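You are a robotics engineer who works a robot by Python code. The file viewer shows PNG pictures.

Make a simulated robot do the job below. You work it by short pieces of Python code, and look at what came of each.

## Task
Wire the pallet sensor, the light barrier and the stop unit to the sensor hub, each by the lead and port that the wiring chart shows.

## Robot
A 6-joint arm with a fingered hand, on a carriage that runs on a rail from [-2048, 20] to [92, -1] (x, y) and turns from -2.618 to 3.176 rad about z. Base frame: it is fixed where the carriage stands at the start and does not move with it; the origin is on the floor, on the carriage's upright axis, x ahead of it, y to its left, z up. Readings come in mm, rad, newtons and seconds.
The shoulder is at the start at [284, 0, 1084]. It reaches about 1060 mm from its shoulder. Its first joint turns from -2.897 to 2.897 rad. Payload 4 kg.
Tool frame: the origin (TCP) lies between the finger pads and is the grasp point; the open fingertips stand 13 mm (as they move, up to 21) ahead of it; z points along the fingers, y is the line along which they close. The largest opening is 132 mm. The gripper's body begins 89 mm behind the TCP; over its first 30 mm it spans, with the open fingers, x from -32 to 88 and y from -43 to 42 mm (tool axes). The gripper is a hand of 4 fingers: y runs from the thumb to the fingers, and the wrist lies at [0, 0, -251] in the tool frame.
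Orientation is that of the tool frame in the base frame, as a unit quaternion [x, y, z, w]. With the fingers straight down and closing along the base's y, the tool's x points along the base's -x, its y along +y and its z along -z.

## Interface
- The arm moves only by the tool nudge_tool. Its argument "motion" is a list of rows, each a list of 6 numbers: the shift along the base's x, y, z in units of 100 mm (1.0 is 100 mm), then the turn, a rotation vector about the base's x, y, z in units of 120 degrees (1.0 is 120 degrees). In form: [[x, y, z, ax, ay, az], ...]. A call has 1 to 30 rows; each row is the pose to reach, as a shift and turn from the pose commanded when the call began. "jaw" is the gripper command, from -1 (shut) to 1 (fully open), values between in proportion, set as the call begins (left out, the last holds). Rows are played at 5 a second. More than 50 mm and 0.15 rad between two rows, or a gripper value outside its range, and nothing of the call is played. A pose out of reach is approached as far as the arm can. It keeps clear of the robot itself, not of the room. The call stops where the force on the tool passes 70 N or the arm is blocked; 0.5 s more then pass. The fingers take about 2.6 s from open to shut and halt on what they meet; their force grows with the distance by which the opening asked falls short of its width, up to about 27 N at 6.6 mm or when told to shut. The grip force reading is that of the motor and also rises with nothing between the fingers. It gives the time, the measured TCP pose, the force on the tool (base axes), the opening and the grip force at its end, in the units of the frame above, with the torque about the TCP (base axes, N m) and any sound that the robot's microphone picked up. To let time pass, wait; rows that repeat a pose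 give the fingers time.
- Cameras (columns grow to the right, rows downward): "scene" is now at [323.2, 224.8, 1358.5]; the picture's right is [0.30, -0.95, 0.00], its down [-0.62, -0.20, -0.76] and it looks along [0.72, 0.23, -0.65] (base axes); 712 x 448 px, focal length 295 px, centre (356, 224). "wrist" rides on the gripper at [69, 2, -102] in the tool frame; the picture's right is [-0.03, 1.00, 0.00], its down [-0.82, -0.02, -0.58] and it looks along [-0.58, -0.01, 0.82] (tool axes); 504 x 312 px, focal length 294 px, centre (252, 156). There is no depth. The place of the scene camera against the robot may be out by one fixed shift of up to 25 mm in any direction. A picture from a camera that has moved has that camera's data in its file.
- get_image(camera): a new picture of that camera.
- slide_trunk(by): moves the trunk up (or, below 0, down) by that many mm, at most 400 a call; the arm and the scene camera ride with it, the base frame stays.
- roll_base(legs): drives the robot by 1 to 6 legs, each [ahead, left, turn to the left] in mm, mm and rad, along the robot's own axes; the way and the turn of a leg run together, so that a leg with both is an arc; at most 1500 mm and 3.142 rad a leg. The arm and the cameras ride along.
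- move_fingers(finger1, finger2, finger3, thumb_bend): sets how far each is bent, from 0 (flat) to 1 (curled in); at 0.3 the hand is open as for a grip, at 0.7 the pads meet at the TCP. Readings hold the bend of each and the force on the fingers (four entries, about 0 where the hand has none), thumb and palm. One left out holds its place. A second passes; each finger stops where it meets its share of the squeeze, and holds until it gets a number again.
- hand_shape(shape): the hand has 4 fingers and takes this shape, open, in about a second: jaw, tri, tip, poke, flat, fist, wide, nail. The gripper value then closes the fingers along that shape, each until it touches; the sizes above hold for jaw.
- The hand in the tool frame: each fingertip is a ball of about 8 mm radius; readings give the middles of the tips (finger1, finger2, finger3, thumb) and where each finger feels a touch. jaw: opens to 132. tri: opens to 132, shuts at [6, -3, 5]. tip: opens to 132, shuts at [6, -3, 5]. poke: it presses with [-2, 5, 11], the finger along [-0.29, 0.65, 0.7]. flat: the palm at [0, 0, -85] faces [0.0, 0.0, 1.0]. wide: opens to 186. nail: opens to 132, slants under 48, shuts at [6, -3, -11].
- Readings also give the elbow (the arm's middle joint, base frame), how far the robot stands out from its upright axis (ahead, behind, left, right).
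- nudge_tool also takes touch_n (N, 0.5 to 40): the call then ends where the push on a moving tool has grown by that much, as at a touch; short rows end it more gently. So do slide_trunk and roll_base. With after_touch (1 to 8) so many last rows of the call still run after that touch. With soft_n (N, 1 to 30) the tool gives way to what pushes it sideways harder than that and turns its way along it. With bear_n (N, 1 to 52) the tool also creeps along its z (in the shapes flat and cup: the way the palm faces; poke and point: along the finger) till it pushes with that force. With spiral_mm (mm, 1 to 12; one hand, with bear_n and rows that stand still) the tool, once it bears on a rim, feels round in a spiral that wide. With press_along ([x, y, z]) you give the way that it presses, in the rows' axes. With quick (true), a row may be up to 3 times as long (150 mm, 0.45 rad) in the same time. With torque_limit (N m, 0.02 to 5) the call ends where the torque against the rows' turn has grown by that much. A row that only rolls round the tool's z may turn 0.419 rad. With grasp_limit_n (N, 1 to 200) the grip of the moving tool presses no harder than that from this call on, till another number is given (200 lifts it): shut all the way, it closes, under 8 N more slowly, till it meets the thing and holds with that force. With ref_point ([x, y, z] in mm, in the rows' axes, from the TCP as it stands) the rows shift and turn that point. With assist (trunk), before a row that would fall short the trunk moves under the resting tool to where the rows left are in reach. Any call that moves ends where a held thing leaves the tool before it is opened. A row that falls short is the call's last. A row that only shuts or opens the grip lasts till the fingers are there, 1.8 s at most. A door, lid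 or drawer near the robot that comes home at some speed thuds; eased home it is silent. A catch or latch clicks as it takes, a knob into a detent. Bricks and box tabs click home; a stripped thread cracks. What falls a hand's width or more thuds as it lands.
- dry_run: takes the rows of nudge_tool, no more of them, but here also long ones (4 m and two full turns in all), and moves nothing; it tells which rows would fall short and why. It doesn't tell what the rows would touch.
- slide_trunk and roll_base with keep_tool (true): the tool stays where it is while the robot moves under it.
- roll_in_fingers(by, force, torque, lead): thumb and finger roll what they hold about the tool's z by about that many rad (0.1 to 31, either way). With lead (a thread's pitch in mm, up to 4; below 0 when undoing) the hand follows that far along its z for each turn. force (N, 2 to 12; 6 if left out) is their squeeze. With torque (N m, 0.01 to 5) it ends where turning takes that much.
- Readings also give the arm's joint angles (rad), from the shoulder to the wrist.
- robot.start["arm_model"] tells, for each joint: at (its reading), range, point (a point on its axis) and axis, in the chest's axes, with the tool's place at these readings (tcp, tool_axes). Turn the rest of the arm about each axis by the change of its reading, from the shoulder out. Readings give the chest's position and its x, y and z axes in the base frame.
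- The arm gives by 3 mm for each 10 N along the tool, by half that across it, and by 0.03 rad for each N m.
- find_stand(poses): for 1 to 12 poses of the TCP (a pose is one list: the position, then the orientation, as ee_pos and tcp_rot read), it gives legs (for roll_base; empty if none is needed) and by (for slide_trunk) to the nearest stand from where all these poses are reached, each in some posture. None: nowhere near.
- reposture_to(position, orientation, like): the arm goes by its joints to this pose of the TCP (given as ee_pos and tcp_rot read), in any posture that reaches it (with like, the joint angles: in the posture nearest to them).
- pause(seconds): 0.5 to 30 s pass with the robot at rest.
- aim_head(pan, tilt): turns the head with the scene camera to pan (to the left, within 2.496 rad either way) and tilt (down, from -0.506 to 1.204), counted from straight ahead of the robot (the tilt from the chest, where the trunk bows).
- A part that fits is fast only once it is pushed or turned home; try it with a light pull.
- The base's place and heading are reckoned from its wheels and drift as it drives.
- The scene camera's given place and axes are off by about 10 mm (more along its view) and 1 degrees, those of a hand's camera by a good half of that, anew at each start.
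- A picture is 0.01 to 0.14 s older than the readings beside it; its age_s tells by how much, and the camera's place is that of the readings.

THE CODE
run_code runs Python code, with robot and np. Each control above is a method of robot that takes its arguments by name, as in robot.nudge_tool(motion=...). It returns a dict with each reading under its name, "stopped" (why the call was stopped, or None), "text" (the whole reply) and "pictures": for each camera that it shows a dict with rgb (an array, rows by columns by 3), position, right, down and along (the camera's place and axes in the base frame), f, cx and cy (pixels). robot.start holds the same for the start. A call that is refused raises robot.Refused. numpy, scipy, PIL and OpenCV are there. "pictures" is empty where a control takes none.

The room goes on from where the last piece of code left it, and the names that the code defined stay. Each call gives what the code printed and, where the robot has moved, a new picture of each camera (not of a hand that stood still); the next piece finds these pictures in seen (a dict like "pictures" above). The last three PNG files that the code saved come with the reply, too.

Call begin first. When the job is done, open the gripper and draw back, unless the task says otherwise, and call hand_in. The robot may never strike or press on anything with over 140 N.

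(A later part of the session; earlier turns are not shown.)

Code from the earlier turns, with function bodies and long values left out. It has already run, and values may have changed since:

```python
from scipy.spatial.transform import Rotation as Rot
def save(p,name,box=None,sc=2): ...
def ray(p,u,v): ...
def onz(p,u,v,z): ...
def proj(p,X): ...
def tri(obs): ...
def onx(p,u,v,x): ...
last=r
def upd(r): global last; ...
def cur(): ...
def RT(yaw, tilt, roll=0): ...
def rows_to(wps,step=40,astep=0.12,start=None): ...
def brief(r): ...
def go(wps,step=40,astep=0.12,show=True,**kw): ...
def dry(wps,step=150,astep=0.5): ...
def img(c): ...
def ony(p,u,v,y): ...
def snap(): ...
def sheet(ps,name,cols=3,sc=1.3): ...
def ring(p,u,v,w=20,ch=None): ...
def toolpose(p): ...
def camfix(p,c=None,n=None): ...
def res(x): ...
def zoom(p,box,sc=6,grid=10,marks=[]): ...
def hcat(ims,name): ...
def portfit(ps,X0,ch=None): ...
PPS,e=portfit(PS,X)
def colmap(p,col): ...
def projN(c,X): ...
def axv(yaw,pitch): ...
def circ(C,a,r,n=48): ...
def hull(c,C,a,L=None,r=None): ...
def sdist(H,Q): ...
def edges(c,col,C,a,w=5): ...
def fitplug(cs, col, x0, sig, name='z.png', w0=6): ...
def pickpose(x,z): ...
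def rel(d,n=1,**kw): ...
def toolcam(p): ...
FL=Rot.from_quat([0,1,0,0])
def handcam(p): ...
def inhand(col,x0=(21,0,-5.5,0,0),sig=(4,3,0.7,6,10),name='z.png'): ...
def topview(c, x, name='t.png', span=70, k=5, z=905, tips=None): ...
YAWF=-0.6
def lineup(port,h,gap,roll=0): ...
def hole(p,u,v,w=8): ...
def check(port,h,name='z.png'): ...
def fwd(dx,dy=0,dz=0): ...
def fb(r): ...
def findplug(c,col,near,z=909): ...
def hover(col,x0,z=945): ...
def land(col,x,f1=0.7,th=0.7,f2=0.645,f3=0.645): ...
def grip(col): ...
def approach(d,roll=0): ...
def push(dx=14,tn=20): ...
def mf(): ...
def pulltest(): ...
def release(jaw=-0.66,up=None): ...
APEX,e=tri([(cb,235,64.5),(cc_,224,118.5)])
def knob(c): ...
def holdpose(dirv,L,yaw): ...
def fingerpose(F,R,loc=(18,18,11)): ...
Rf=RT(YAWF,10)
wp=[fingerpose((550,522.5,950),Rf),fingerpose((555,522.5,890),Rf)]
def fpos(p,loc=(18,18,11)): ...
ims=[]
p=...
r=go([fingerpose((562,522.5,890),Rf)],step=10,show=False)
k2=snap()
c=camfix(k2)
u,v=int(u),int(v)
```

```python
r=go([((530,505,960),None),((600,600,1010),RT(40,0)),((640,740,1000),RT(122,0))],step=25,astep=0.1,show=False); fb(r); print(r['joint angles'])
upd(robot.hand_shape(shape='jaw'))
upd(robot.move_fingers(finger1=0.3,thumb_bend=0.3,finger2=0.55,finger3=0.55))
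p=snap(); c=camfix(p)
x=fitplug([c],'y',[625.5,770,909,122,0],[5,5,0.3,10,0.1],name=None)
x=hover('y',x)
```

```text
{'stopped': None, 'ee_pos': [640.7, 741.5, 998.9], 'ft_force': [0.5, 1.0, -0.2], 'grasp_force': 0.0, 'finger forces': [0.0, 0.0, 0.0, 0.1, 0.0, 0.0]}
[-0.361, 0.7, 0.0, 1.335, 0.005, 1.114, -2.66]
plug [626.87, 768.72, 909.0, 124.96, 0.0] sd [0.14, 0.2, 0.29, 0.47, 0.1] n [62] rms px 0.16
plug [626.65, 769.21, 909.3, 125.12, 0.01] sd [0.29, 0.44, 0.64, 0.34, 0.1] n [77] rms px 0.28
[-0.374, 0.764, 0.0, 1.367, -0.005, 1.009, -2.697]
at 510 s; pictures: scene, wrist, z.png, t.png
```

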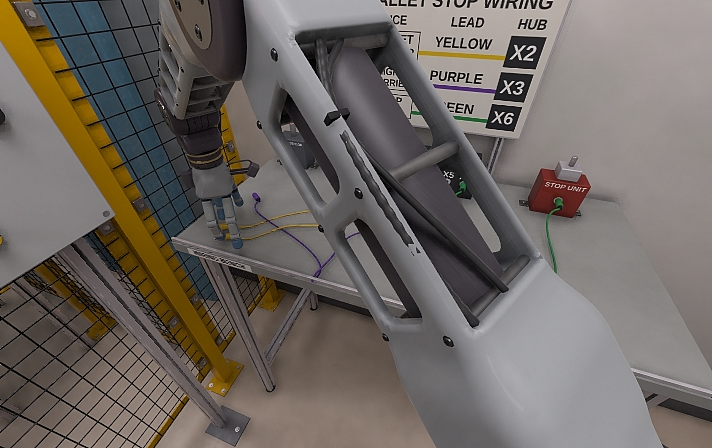

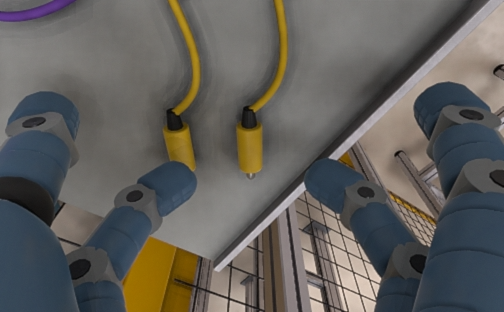

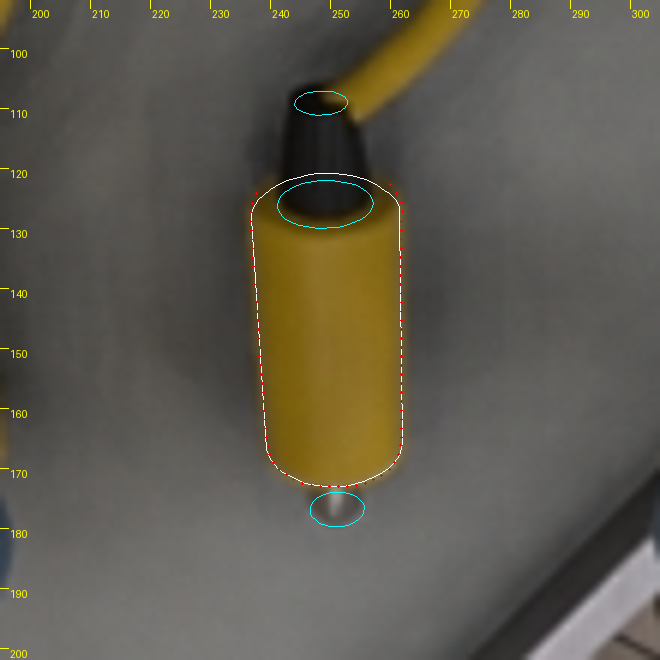

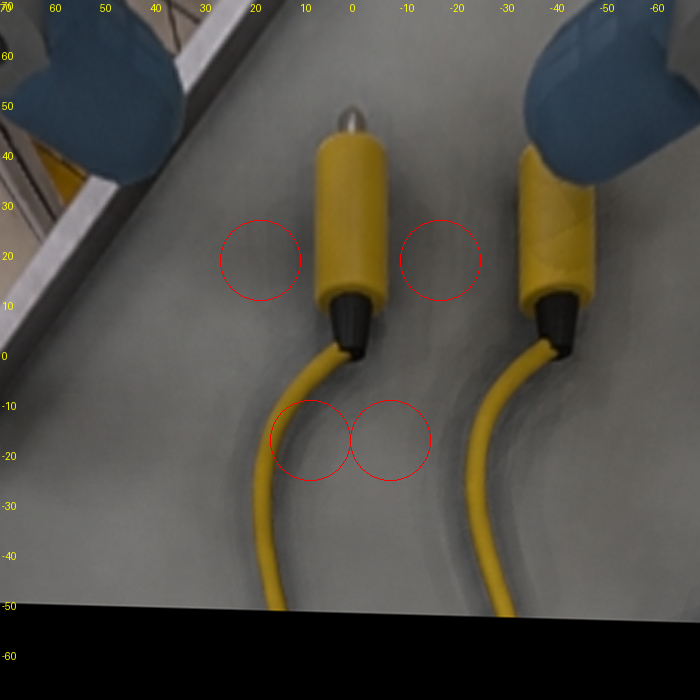

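```python
r,h=land('y',x,f1=0.712,th=0.688)
if r['ee_pos'][2]<916.5 and abs(h[1])<2: H=grip('y')
```

```text
[[18.3, 5.8, 4.1], [-18.0, 17.9, 5.7], [-18.6, -18.3, 6.6], [18.4, -9.7, 5.5]]
{'stopped': "stopped in row 12: the force on the tool changed by as much as was asked; the commanded pose now lies on the row's line, as far along as the tool got", 'ee_pos': [637.5, 750.5, 915.1], 'ft_force': [0.7, 0.2, 0.4], 'grasp_force': 0.0, 'finger forces': [0.0, 0.1, 0.1, 0.0, 0.1, 0.0]}
   > stopped in row 12 the force on the tool changed by as much as was asked; the commanded pose now lies on the row's line, as far along as the tool got
plug [18.68, 0.16, -4.12, 0.46, 0.02] sd [0.44, 0.04, 0.43, 0.25, 0.1] n [92] rms px 0.26
{'stopped': None, 'ee_pos': [637.4, 751.8, 915.5], 'ft_force': [1.4, 1.1, 7.3], 'mean force': [0.55, 0.2, 4.63], 'grasp_force': 3.7, 'finger forces': [0.0, 0.1, 0.0, 0.0, 7.1, 0.0]}
[None, None, None, [15.9, -12.7, 14.9]]
{'stopped': None, 'ee_pos': [637.3, 751.2, 914.7], 'ft_force': [-0.3, -0.9, 5.7], 'mean force': [-0.05, 0.12, 5.57], 'grasp_force': 26.6, 'finger forces': [0.0, 24.2, 23.5, 0.0, 0.0, 0.0]}
[[18.5, 3.9, 6.4], [-18.1, 11.5, 5.6], [-17.4, -10.8, 5.8], [17.5, -5.1, 6.6]] [None, [-18.0, 6.4, 6.1], [-17.6, -6.6, 6.2], None]
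plug [19.52, 0.63, -4.95, -0.09, 0.03] sd [0.17, 0.05, 0.11, 0.3, 0.11] n [68] rms px 0.93
{'stopped': None, 'ee_pos': [639.3, 750.7, 922.3], 'ft_force': [0.1, -0.8, 0.1], 'grasp_force': 26.6, 'finger forces': [0.0, 23.9, 22.8, 0.0, 0.0, 0.1]}
plug [19.28, 0.66, -4.96, 0.1, 0.03] sd [0.17, 0.05, 0.11, 0.3, 0.11] n [69] rms px 1.0
at 523 s; pictures: scene, wrist, a.png, z.png
```

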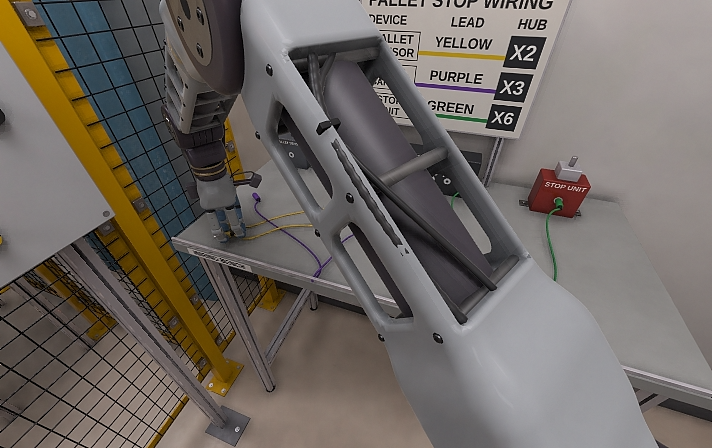

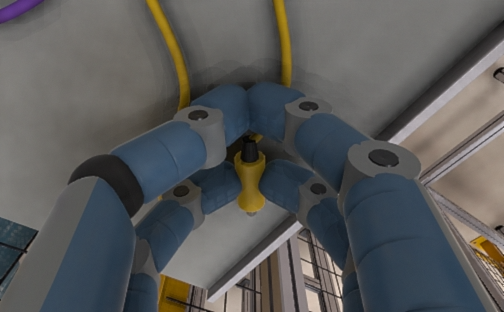

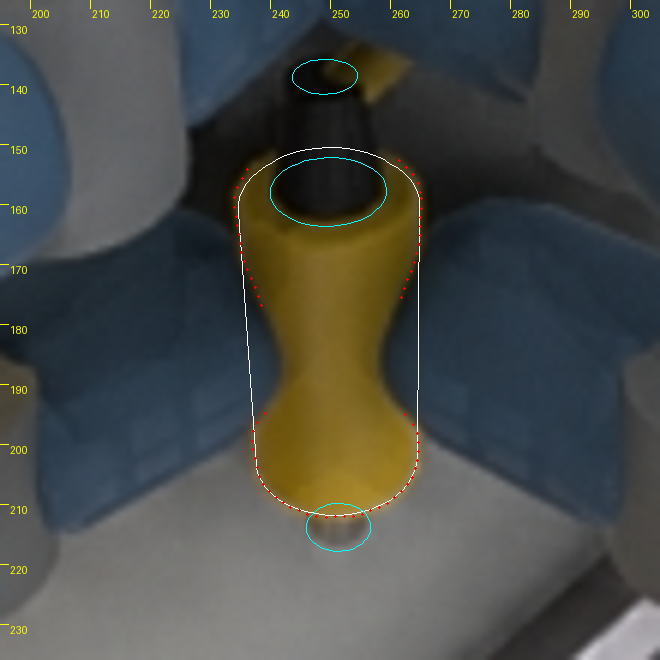

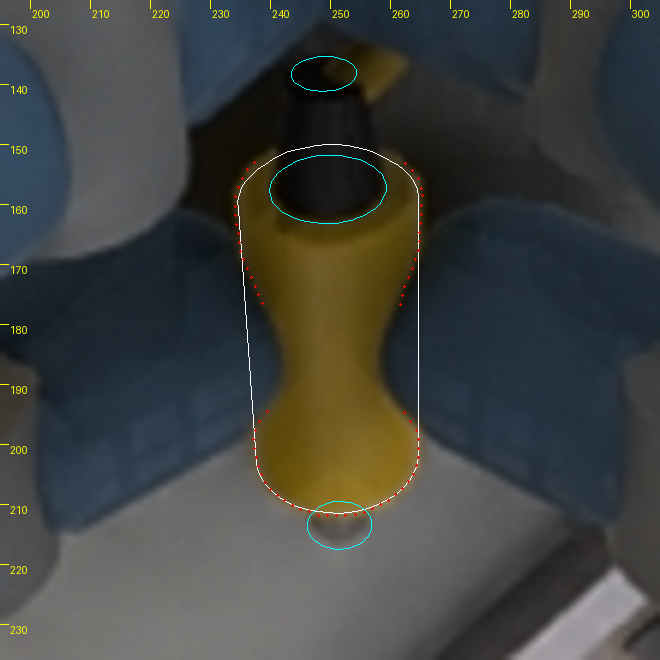

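```python
ROLL=35
wp1=[((642,745,960),None),((690,700,1050),RT(80,0)),((770,690,1070),RT(40,0,5))]
r=go(wp1,step=14,astep=0.08,show=False); fb(r)
wp2=[((840,730,1030),RT(10,0,20)),((880,775,965),RT(YAWF,0,ROLL))]
dry(wp2+[lineup(PPS,H,-20,ROLL)])
r=go(wp2,step=14,astep=0.07,show=False); fb(r); print(r['fingertips'],r.get('touch'))
H,p=inhand('y',sig=(4,3,0.1,6,0.1),x0=(20,0,-5.6,0,0),name='a.png')
```

```text
{'stopped': None, 'ee_pos': [769.5, 690.5, 1068.7], 'ft_force': [0.2, -0.3, -0.8], 'grasp_force': 27.0, 'finger forces': [0.0, 23.9, 22.6, 0.0, 0.0, 0.0]}
every row is in reach
fingertips at the last pose, as now bent (base frame): [[938.0, 784.0, 948.0], [974.0, 789.0, 953.0], [974.0, 771.0, 940.0], [938.0, 776.0, 943.0]]
{'stopped': None, 'ee_pos': [880.0, 774.0, 964.4], 'ft_force': [-0.5, -0.3, -0.7], 'grasp_force': 9.4, 'finger forces': [0.0, 8.2, 8.5, 0.1, 0.0, 0.0]}
[[18.8, 4.6, 6.8], [-18.1, 11.5, 5.6], [-18.4, -11.8, 5.0], [17.9, -5.5, 5.5]] [None, [-17.4, 6.0, 7.6], [-17.5, -7.6, 8.4], None]
plug [18.29, 0.47, -5.71, 0.27, -0.01] sd [0.19, 0.06, 0.18, 0.33, 0.1] n [64] rms px 0.74
at 532 s; pictures: scene, wrist, a.png
```

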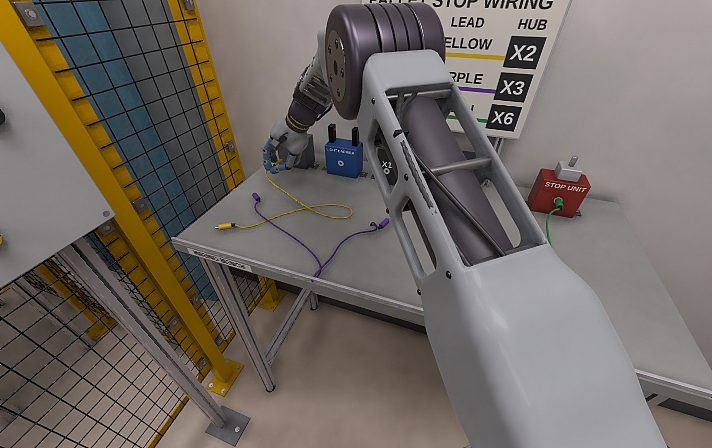

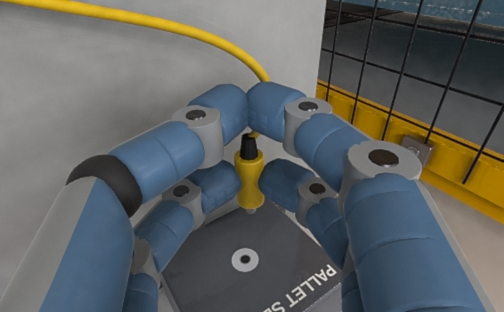

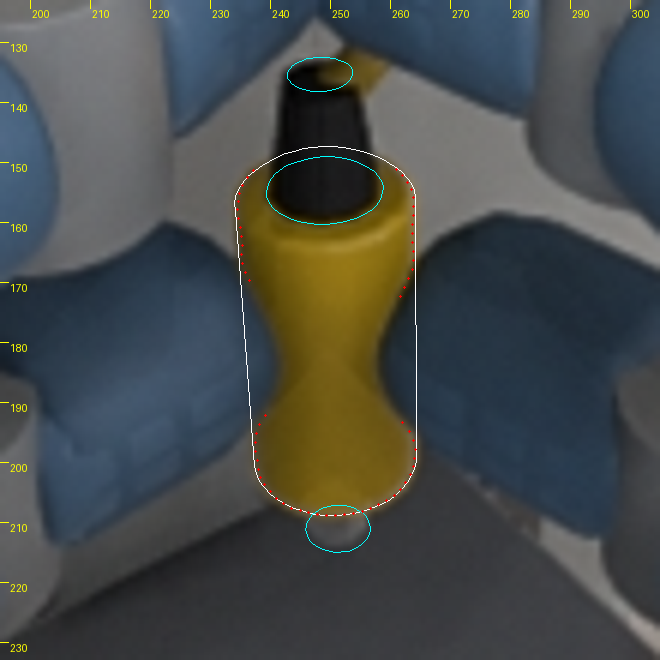

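```python
r=go([((850,720,945),RT(15,0,10)),((840,700,928),RT(20,0))],step=10,astep=0.06,show=False); fb(r)
r=rel([0,0,-20],14,touch_n=2); fb(r)
r=rel([0,0,0],4,jaw=-0.55)
r=rel([0,0,40],3)
upd(robot.move_fingers(finger1=0.3,thumb_bend=0.3,finger2=0.55,finger3=0.55))
def locate(col,near,yaw0):
    p=snap(); c=camfix(p); f=findplug(c,col,near)
    f0=min(f,key=lambda t:np.linalg.norm(t[0]-near)); yw=f0[1]+180*round((yaw0-f0[1])/180)
    return fitplug([c],col,list(f0[0])+[yw,0],[5,5,0.3,10,0.1],name=None)
x=locate('y',np.array([860,707,909]),20)
x=hover('y',x)
```

```text
{'stopped': None, 'ee_pos': [839.3, 702.1, 927.0], 'ft_force': [0.2, -0.5, -0.1], 'grasp_force': 4.7, 'finger forces': [0.0, 4.7, 4.9, 0.0, 0.1, 0.0]}
{'stopped': "stopped in row 10: the force on the tool changed by as much as was asked; the commanded pose now lies on the row's line, as far along as the tool got", 'ee_pos': [838.9, 700.5, 917.2], 'ft_force': [0.1, 0.7, 1.0], 'grasp_force': 5.3, 'finger forces': [0.1, 5.3, 5.4, 0.1, 0.0, 0.1]}
   > stopped in row 10 the force on the tool changed by as much as was asked; the commanded pose now lies on the row's line, as far along as the tool got
plug [855.26, 727.88, 909.17, -0.99, 0.01] sd [0.26, 0.12, 0.34, 0.36, 0.1] n [76] rms px 0.19
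plug [855.37, 729.03, 909.49, -1.08, 0.01] sd [0.57, 0.05, 0.69, 0.31, 0.1] n [78] rms px 0.26
[-0.133, 1.061, 0.0, 0.777, 0.002, 1.304, -0.747]
at 545 s; pictures: scene, wrist, z.png, t.png
```

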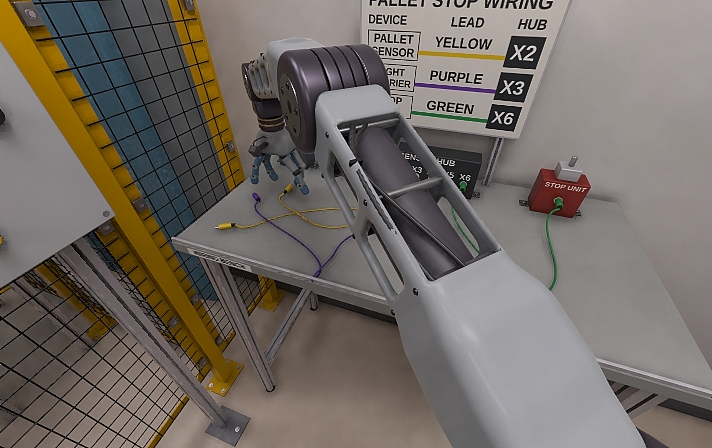

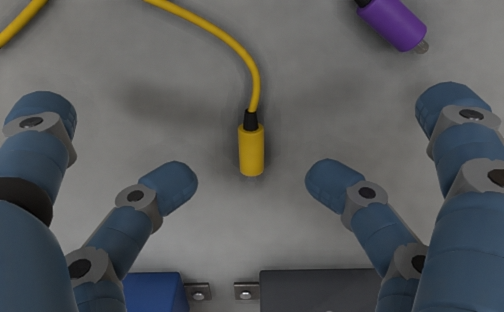

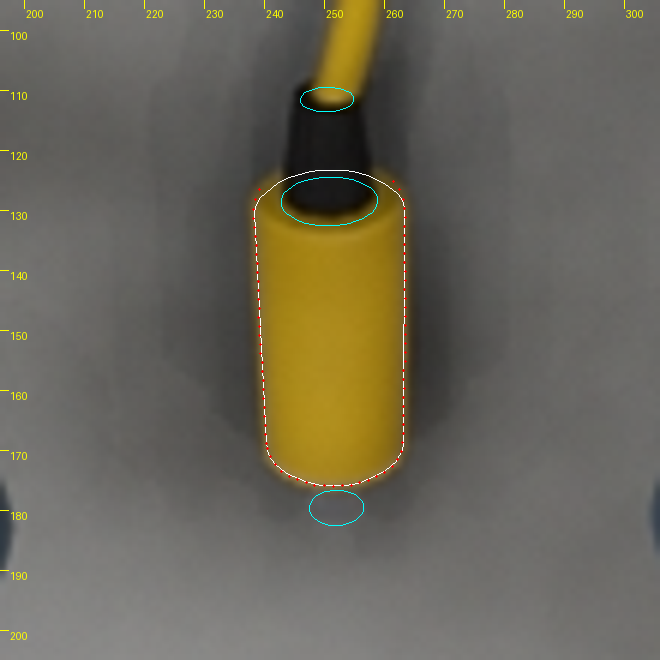

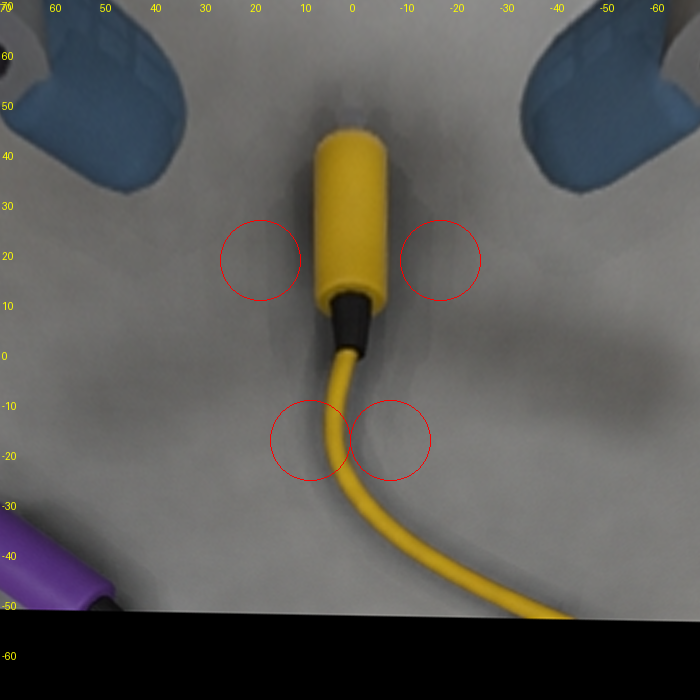

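```python
HN=(21,0,13.5,0,0)
def nailland(col,x,jaw=-0.6):
    upd(robot.hand_shape(shape='nail'))
    r=rel([0,0,0],12,jaw=jaw); print(r['fingertips'])
    r=go([pickpose(x,915)],step=12,show=False)
    r=rel([0,0,-22],14,touch_n=2.5); fb(r); print(r.get('touch'))
    h,p=inhand(col,x0=(21,0,12,0,0),sig=(4,3,3,6,0.1),name='a.png'); return r,h
def nailgrip(col):
    r=rel([0,0,0],5,bear_n=4); fb(r)
    r=rel([0,0,0],10,bear_n=4,jaw=-1); fb(r); print(r['fingertips'],r.get('touch'))
    r=rel([0,0,12],6); fb(r); print(r['fingertips'],r.get('touch'))
    h,p=inhand(col,x0=HN,sig=(4,3,1,6,0.1),name='z.png'); return h
r,h=nailland('y',x)
if r['ee_pos'][2]<900.5 and abs(h[1])<2: H=nailgrip('y')
```

```text
[[17.7, 21.6, -10.8], [-17.6, 21.0, -11.1], [-18.0, -21.3, -10.8], [18.2, -21.7, -11.7]]
{'stopped': "stopped in row 13: the force on the tool changed by as much as was asked; the commanded pose now lies on the row's line, as far along as the tool got", 'ee_pos': [833.7, 728.6, 896.6], 'ft_force': [0.0, 0.5, 0.4], 'grasp_force': 0.0, 'finger forces': [0.0, 0.0, 0.6, 0.0, 0.4, 0.0]}
   > stopped in row 13 the force on the tool changed by as much as was asked; the commanded pose now lies on the row's line, as far along as the tool got
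[None, None, [-19.3, -16.9, -2.9], None]
plug [19.56, 1.76, 13.27, 0.28, 0.02] sd [0.33, 0.03, 0.27, 0.2, 0.1] n [100] rms px 0.15
{'stopped': None, 'ee_pos': [833.7, 728.8, 896.2], 'ft_force': [0.0, -0.1, 5.0], 'mean force': [-0.15, -0.04, 3.6], 'grasp_force': 0.0, 'finger forces': [0.0, 1.6, 1.5, 0.1, 1.0, 0.0]}
{'stopped': None, 'ee_pos': [834.6, 728.4, 896.7], 'ft_force': [0.2, -0.1, 2.3], 'mean force': [-0.1, 0.24, 3.78], 'grasp_force': 26.8, 'finger forces': [1.0, 21.9, 22.3, 0.0, 1.4, 0.0]}
[[18.2, 4.1, -11.4], [-17.7, 11.1, -13.4], [-18.8, -11.8, -13.4], [18.2, -7.5, -12.0]] [[18.0, 3.9, -3.8], [-19.1, 6.0, -12.1], [-18.2, -7.6, -12.2], [17.5, -8.4, -4.4]]
{'stopped': None, 'ee_pos': [834.6, 728.5, 906.5], 'ft_force': [0.1, -0.4, 0.3], 'grasp_force': 26.9, 'finger forces': [0.1, 22.4, 22.0, 0.1, 0.0, 0.0]}
[[18.2, 4.1, -11.4], [-17.7, 11.1, -13.4], [-18.8, -11.8, -13.4], [18.2, -7.5, -12.0]] [None, [-19.2, 6.3, -11.8], [-17.8, -8.5, -12.6], None]
plug [19.32, 0.42, 14.42, 6.7, 0.04] sd [0.43, 0.04, 0.34, 0.23, 0.11] n [75] rms px 0.67
at 561 s; pictures: scene, wrist, a.png, z.png
```

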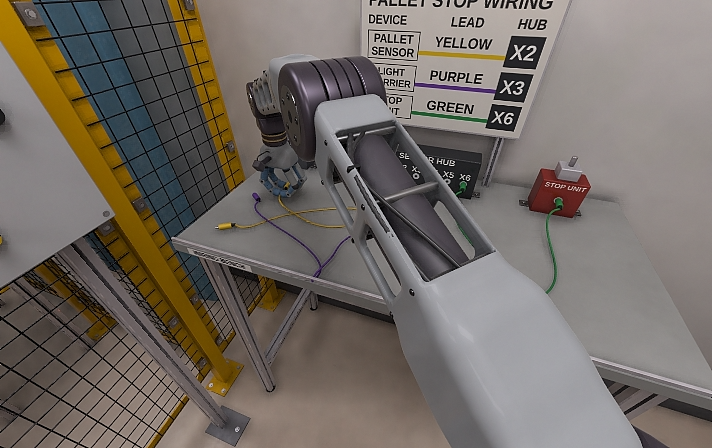

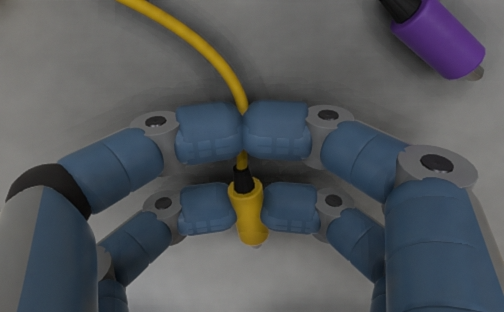

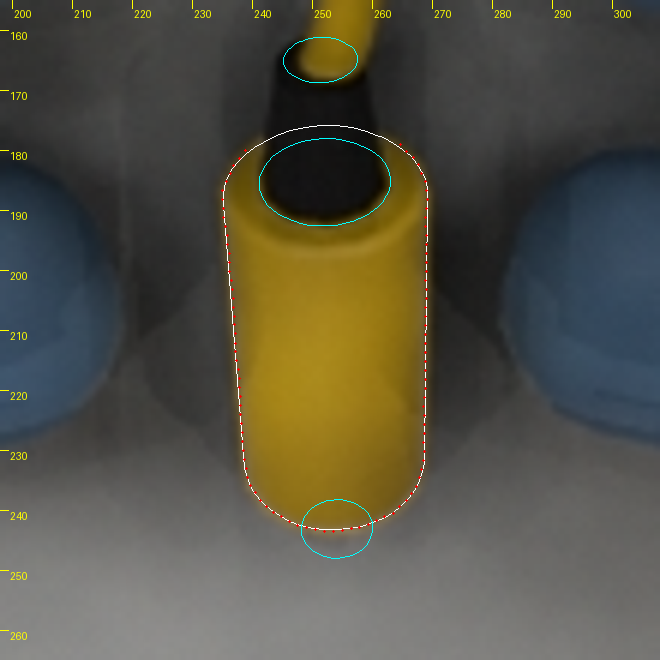

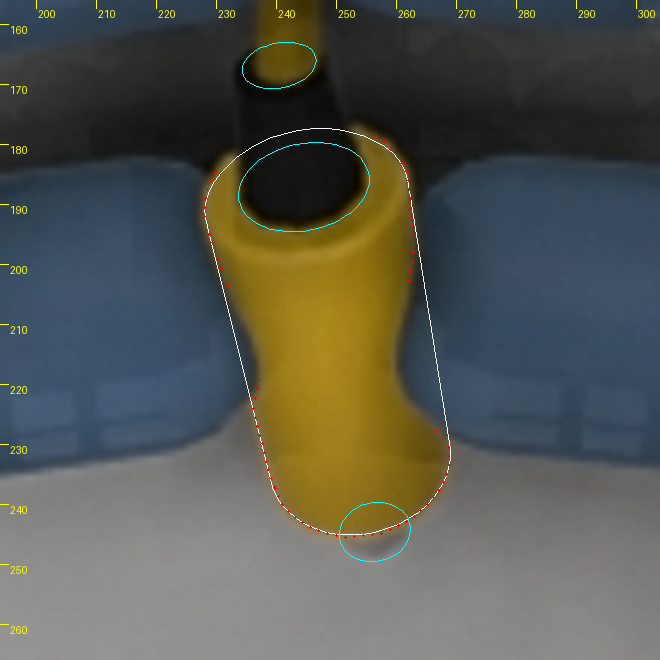

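```python
def lineup(port,h,gap,roll=0,comp=0):
    Rh=Rot.from_euler('z',YAWF,degrees=True)*Rot.from_euler('x',roll,degrees=True)*Rot.from_euler('z',-comp,degrees=True)
    tip=np.array(h[:3])+axv(h[3],h[4])*23
    return np.array(port)-axv(YAWF,0)*gap-Rh.apply(tip),Rh*FL
def check(port,h,name='z.png'):
    p=snap(); c=camfix(p); u,v=proj(c,port); hu,hv,ar=hole(p,u,v)
    Q=onx(c,hu,hv,port[0]); Rh=c['Rt']*FL.inv(); tip=c['P']+Rh.apply(np.array(h[:3])+axv(h[3],h[4])*23)
    d=Rot.from_euler('z',-YAWF,degrees=True).apply(Q-tip)
    print('pred',round(u,1),round(v,1),'seen',round(hu,1),round(hv,1),'area',round(ar),'port',Q,'tip',tip,'tip->port',d,'euler',Rh.as_euler('xyz',degrees=True))
    zoom(p,(190,int(v)-120,310,int(v)+30),sc=6,marks=[(hu,hv),proj(c,tip)]).save(name)
    return d
ROLL=35; COMP=4.5
wp=[((845,735,945),None),lineup(PPS,H,45,ROLL,COMP)]
dry(wp+[lineup(PPS,H,-20,ROLL,COMP)])
r=go(wp,step=10,astep=0.05,show=False); fb(r); print(r['fingertips'],r.get('touch'))
H,p=inhand('y',x0=(20,0,13.3,6,0),sig=(4,3,0.1,6,0.1),name='a.png')
r=go([lineup(PPS,H,18,ROLL,COMP)],step=8,show=False)
d=check(PPS,H)
```

```text
every row is in reach
fingertips at the last pose, as now bent (base frame): [[939.0, 786.0, 948.0], [975.0, 789.0, 952.0], [973.0, 770.0, 939.0], [938.0, 778.0, 942.0]]
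{'stopped': None, 'ee_pos': [891.2, 789.6, 936.4], 'ft_force': [1.1, 0.1, -0.4], 'grasp_force': 27.0, 'finger forces': [0.1, 23.1, 22.2, 0.0, 0.0, 0.1]}
[[18.3, 4.3, -10.2], [-17.7, 11.1, -13.4], [-18.8, -11.8, -13.4], [17.9, -6.4, -11.9]] [None, [-19.3, 6.2, -11.7], [-17.5, -7.4, -11.7], None]
plug [20.68, 0.48, 13.38, 5.06, 0.08] sd [0.21, 0.04, 0.14, 0.23, 0.14] n [76] rms px 0.78
pred 258.8 266.8 seen 257.2 268.3 area 112 port [979.  779.2 947.3] tip [962.2 780.  947.5] tip->port [16.8 -0.6 -0.2] euler [35.   2.1 -4. ]
at 567 s; pictures: scene, wrist, a.png, z.png
```

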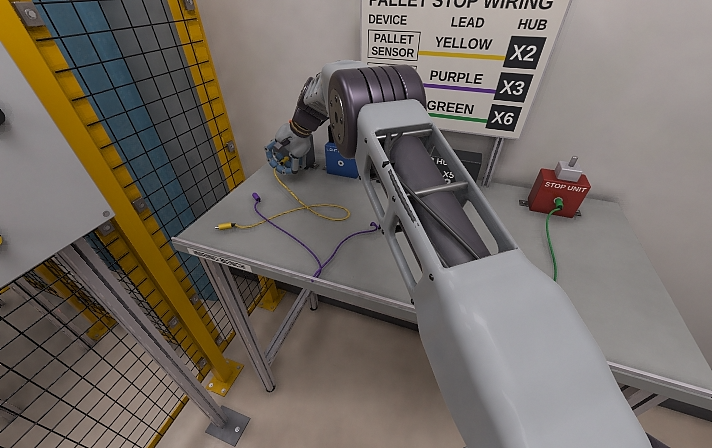

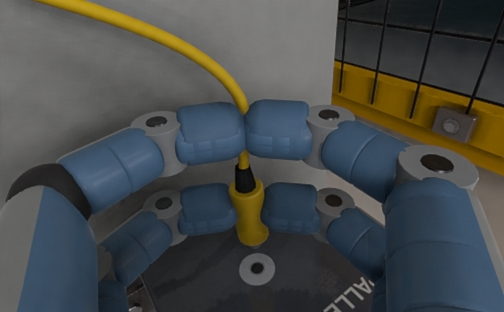

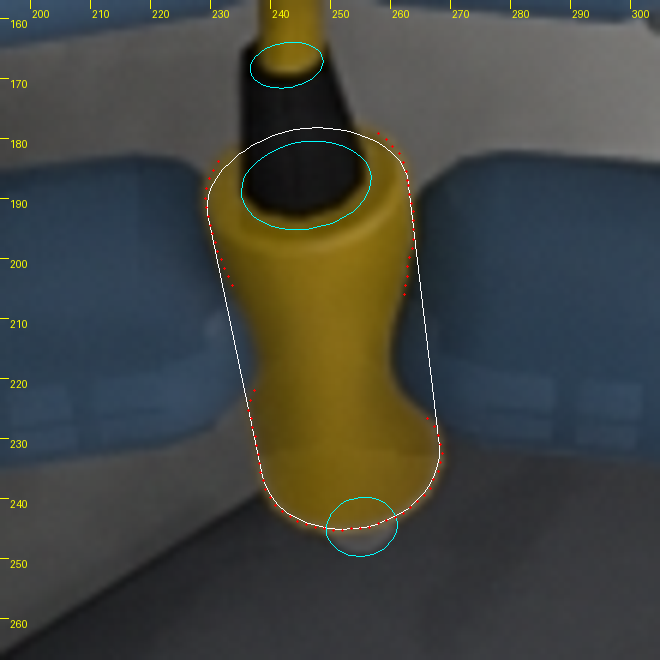

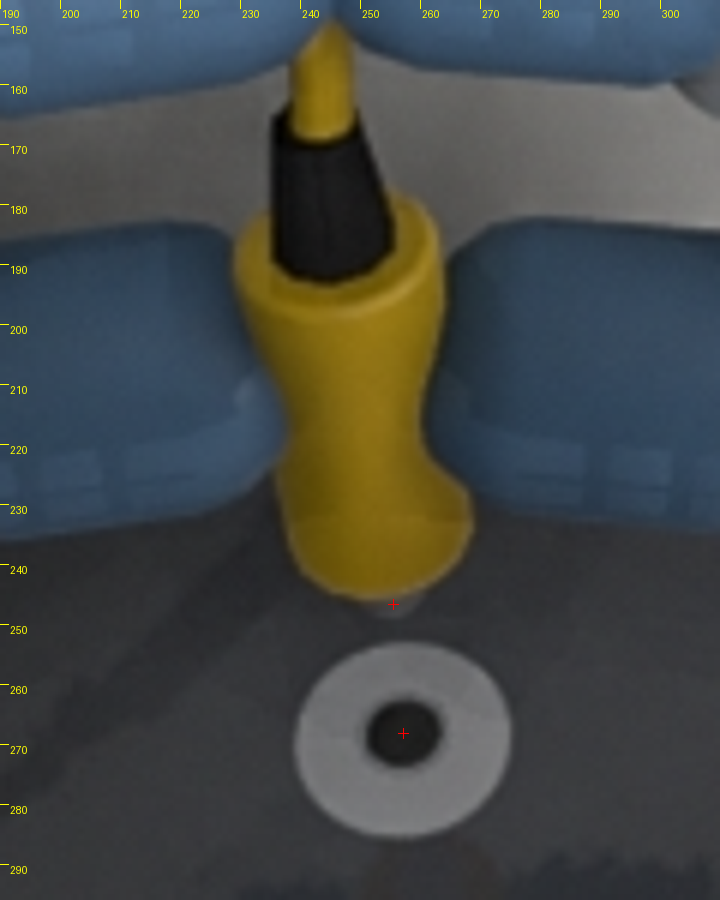

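```python
def approach(d,box=(205,150,305,280)):
    r=rel(fwd(d[0]-4.5,d[1],d[2]),4,touch_n=4); fb(r)
    p1=snap()
    r=rel(fwd(10),16,touch_n=4); fb(r)
    p2=snap(); print(last['mean force'],last.get('touch'))
    hcat([zoom(q,box,sc=6) for q in (p1,p2)],'z.png'); return p2
p2=approach(d)
```

```text
{'stopped': None, 'ee_pos': [930.4, 787.5, 935.6], 'ft_force': [0.3, -0.3, 0.0], 'grasp_force': 27.0, 'finger forces': [0.0, 23.2, 22.2, 0.0, 0.0, 0.0]}
{'stopped': "stopped in row 16: the force on the tool changed by as much as was asked; the commanded pose now lies on the row's line, as far along as the tool got", 'ee_pos': [937.8, 788.1, 936.6], 'ft_force': [-2.4, -0.3, 0.1], 'grasp_force': 27.4, 'finger forces': [0.0, 23.2, 22.4, 0.1, 0.1, 0.1]}
   > stopped in row 16 the force on the tool changed by as much as was asked; the commanded pose now lies on the row's line, as far along as the tool got
[-2.45, -0.28, 0.21] [None, [-18.8, 6.0, -12.5], [-17.7, -6.7, -12.1], None]
at 573 s; pictures: scene, wrist, z.png
```

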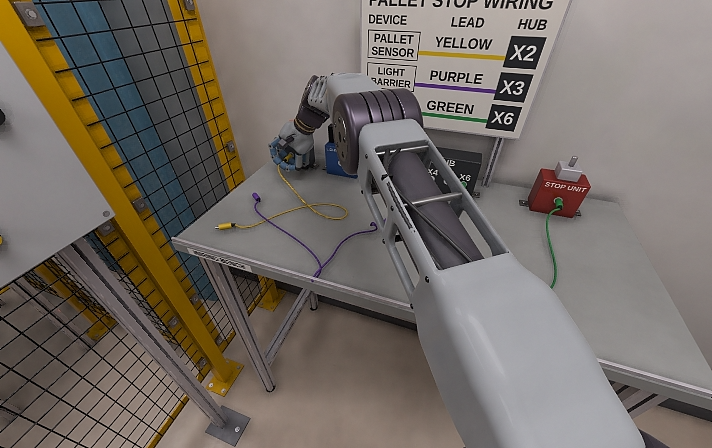

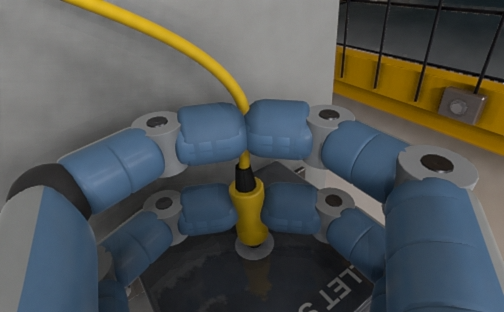

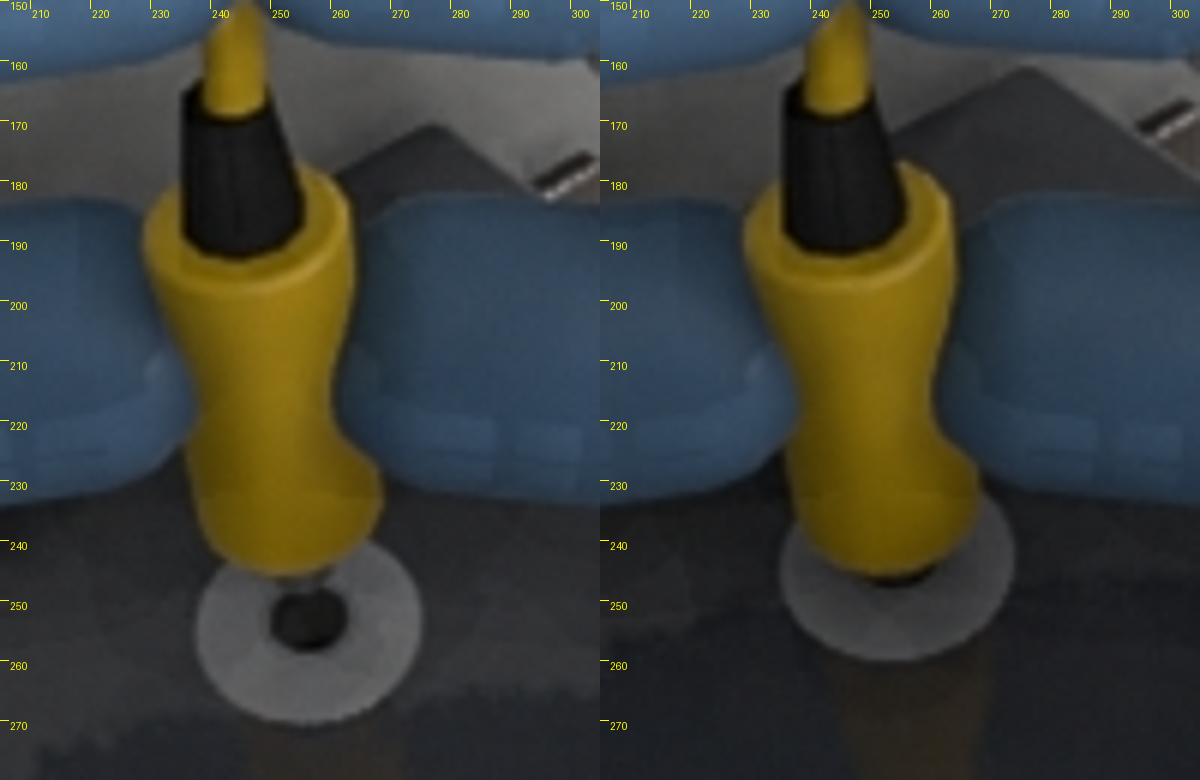

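```python
p3=push(); print(last.get('touch'),last['finger forces'])
hcat([zoom(q,(205,150,305,280),sc=6) for q in (p2,p3)],'z.png')
```

```text
{'stopped': "stopped in row 28: the force on the tool changed by as much as was asked; the commanded pose now lies on the row's line, as far along as the tool got", 'ee_pos': [945.4, 788.4, 937.0], 'ft_force': [-9.2, -1.7, 3.2], 'grasp_force': 27.0, 'finger forces': [0.0, 23.8, 23.5, 0.1, 0.0, 0.1]}
   > heard snap
   > stopped in row 28 the force on the tool changed by as much as was asked; the commanded pose now lies on the row's line, as far along as the tool got
[-8.7, -1.99, 1.54] None
[None, [-18.7, 5.9, -12.5], [-18.9, -6.8, -12.4], None] [0.1, 23.5, 23.6, 0.1, 0.1, 0.0]
at 580 s; pictures: scene, wrist, z.png
```

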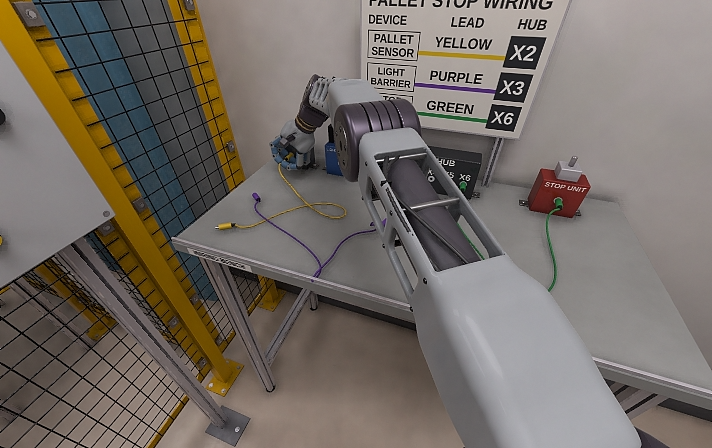

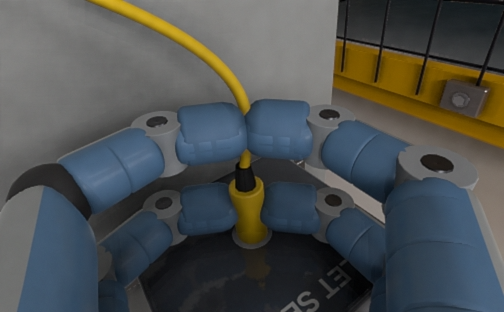

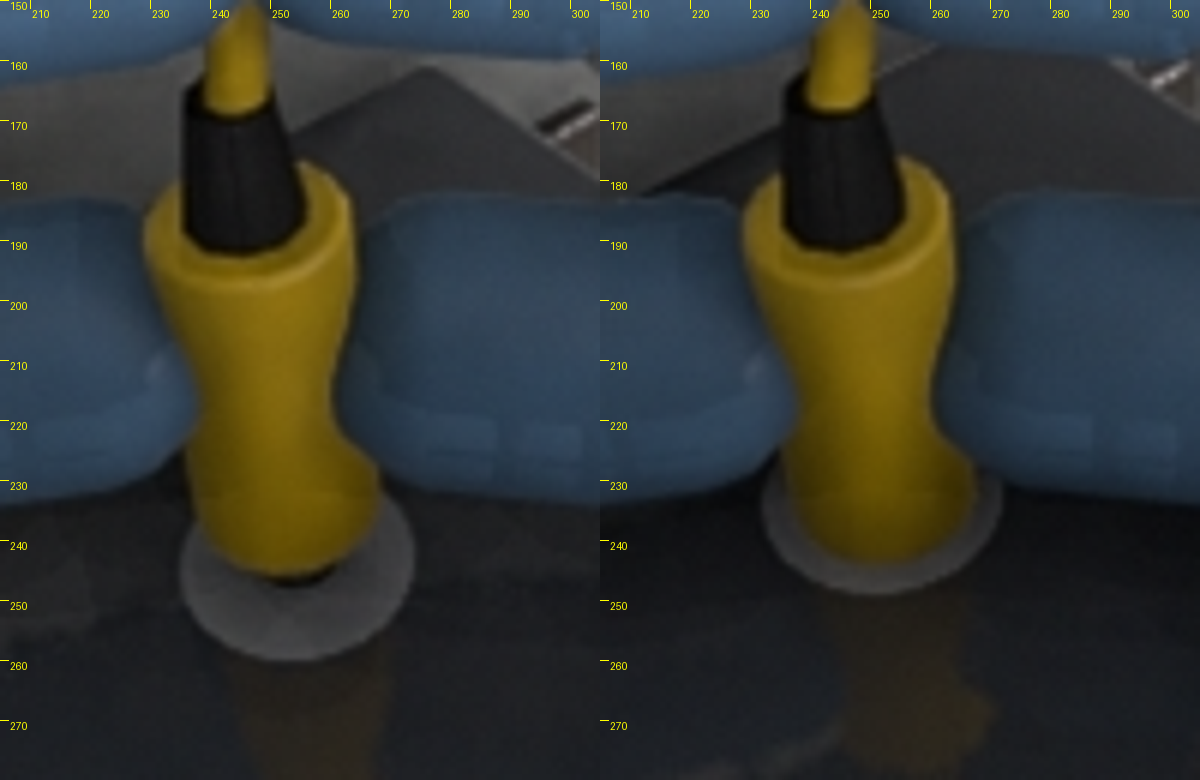

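```python
p4=pulltest()
release(jaw=-0.58,up=fwd(-8,-25*np.sin(np.radians(35)),25*np.cos(np.radians(35))))
p5=snap()
hcat([zoom(p4,(205,150,305,280),sc=6),zoom(p5,(205,130,325,260),sc=6)],'z.png')
```

```text
unloaded [-0.8  1.3  2.4] None
pull [6.  2.3 2.2] [945.4, 789.2, 936.9] None
rest [1.7 1.8 1.2] None
{'stopped': None, 'ee_pos': [945.1, 788.0, 934.5], 'ft_force': [0.1, 0.2, -0.3], 'mean force': [0.5, 0.39, 0.48], 'grasp_force': 0.0, 'finger forces': [0.0, 0.0, 0.0, 0.1, 0.0, 0.0]}
[[17.8, 22.3, -10.9], [-18.9, 22.1, -10.9], [-18.3, -21.8, -11.4], [17.2, -22.1, -10.7]]
{'stopped': None, 'ee_pos': [936.8, 773.2, 955.7], 'ft_force': [-0.1, -0.2, -0.8], 'grasp_force': 0.0, 'finger forces': [0.0, 0.0, 0.0, 0.1, 0.0, 0.0]}
{'stopped': None, 'ee_pos': [912.0, 774.0, 980.3], 'ft_force': [0.7, 0.2, 0.2], 'grasp_force': 0.2, 'finger forces': [0.0, 0.0, 0.1, 0.0, 0.0, 0.1]}
at 592 s; pictures: scene, wrist, z.png
```

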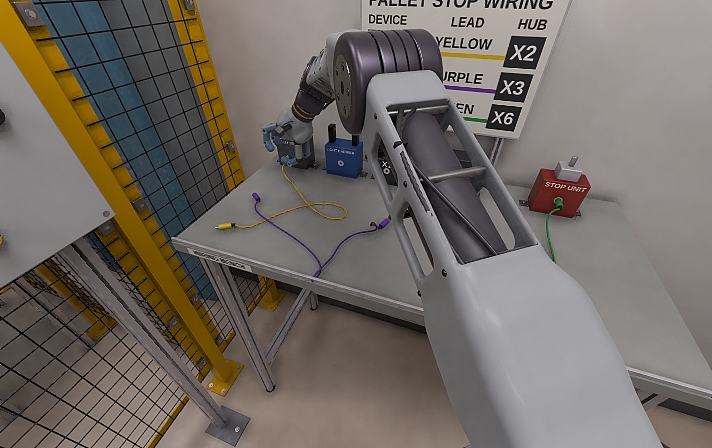

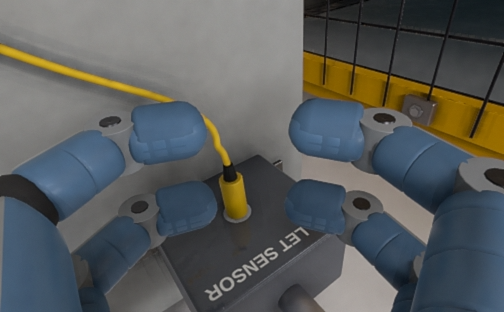

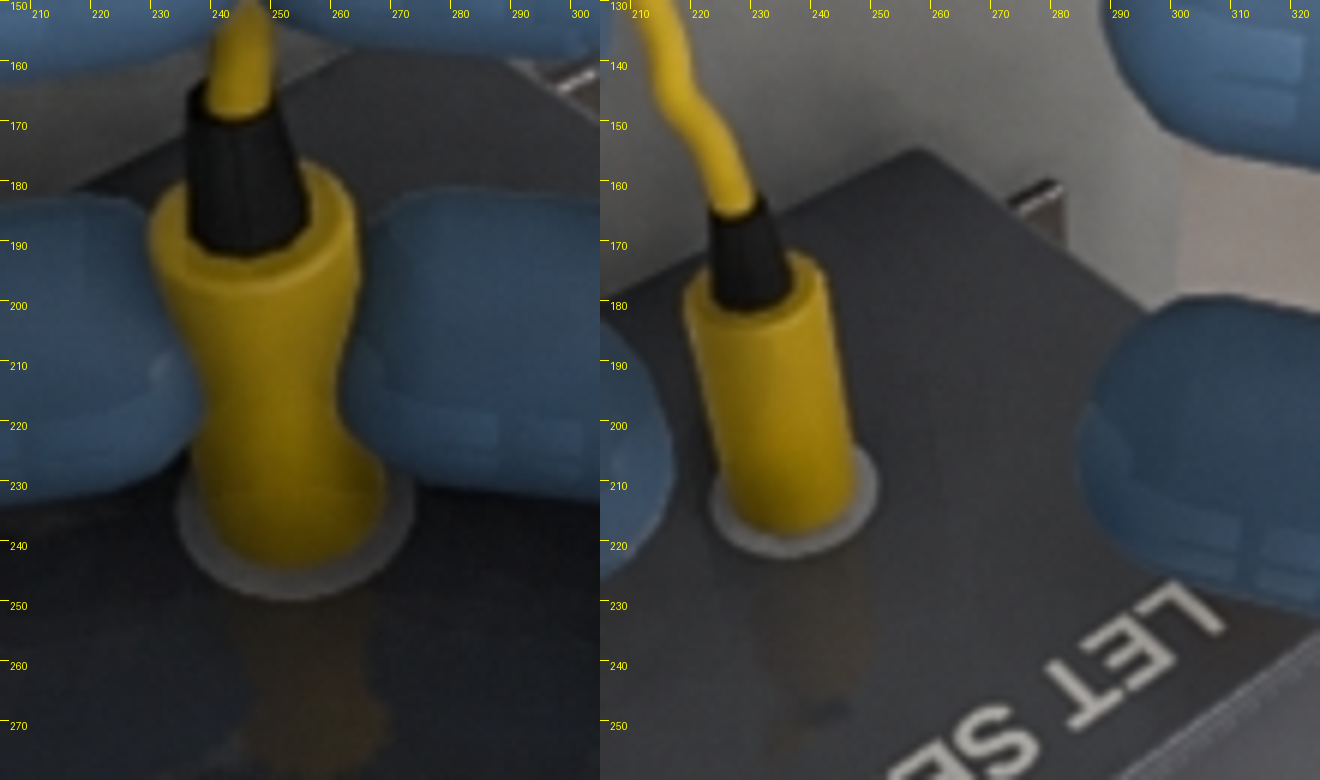

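```python
r=go([((860,750,1010),RT(10,0,15)),((770,765,990),RT(60,0))],step=25,astep=0.1,show=False); fb(r)
upd(robot.hand_shape(shape='jaw'))
upd(robot.move_fingers(finger1=0.3,thumb_bend=0.3,finger2=0.55,finger3=0.55))
x=locate('p',np.array([788,792,909]),60)
x=hover('p',x)
```

```text
{'stopped': None, 'ee_pos': [769.6, 764.7, 990.5], 'ft_force': [0.4, 0.2, 0.8], 'grasp_force': 0.1, 'finger forces': [0.1, 0.0, 0.1, 0.0, 0.0, 0.0]}
plug [789.56, 791.61, 908.92, 53.44, -0.0] sd [0.16, 0.21, 0.31, 0.48, 0.1] n [62] rms px 0.19
plug [789.96, 791.51, 908.72, 53.36, 0.01] sd [0.16, 0.2, 0.28, 0.32, 0.1] n [78] rms px 0.21
[-0.23, 1.054, 0.0, 0.787, -0.002, 1.304, -1.604]
at 600 s; pictures: scene, wrist, z.png, t.png
```

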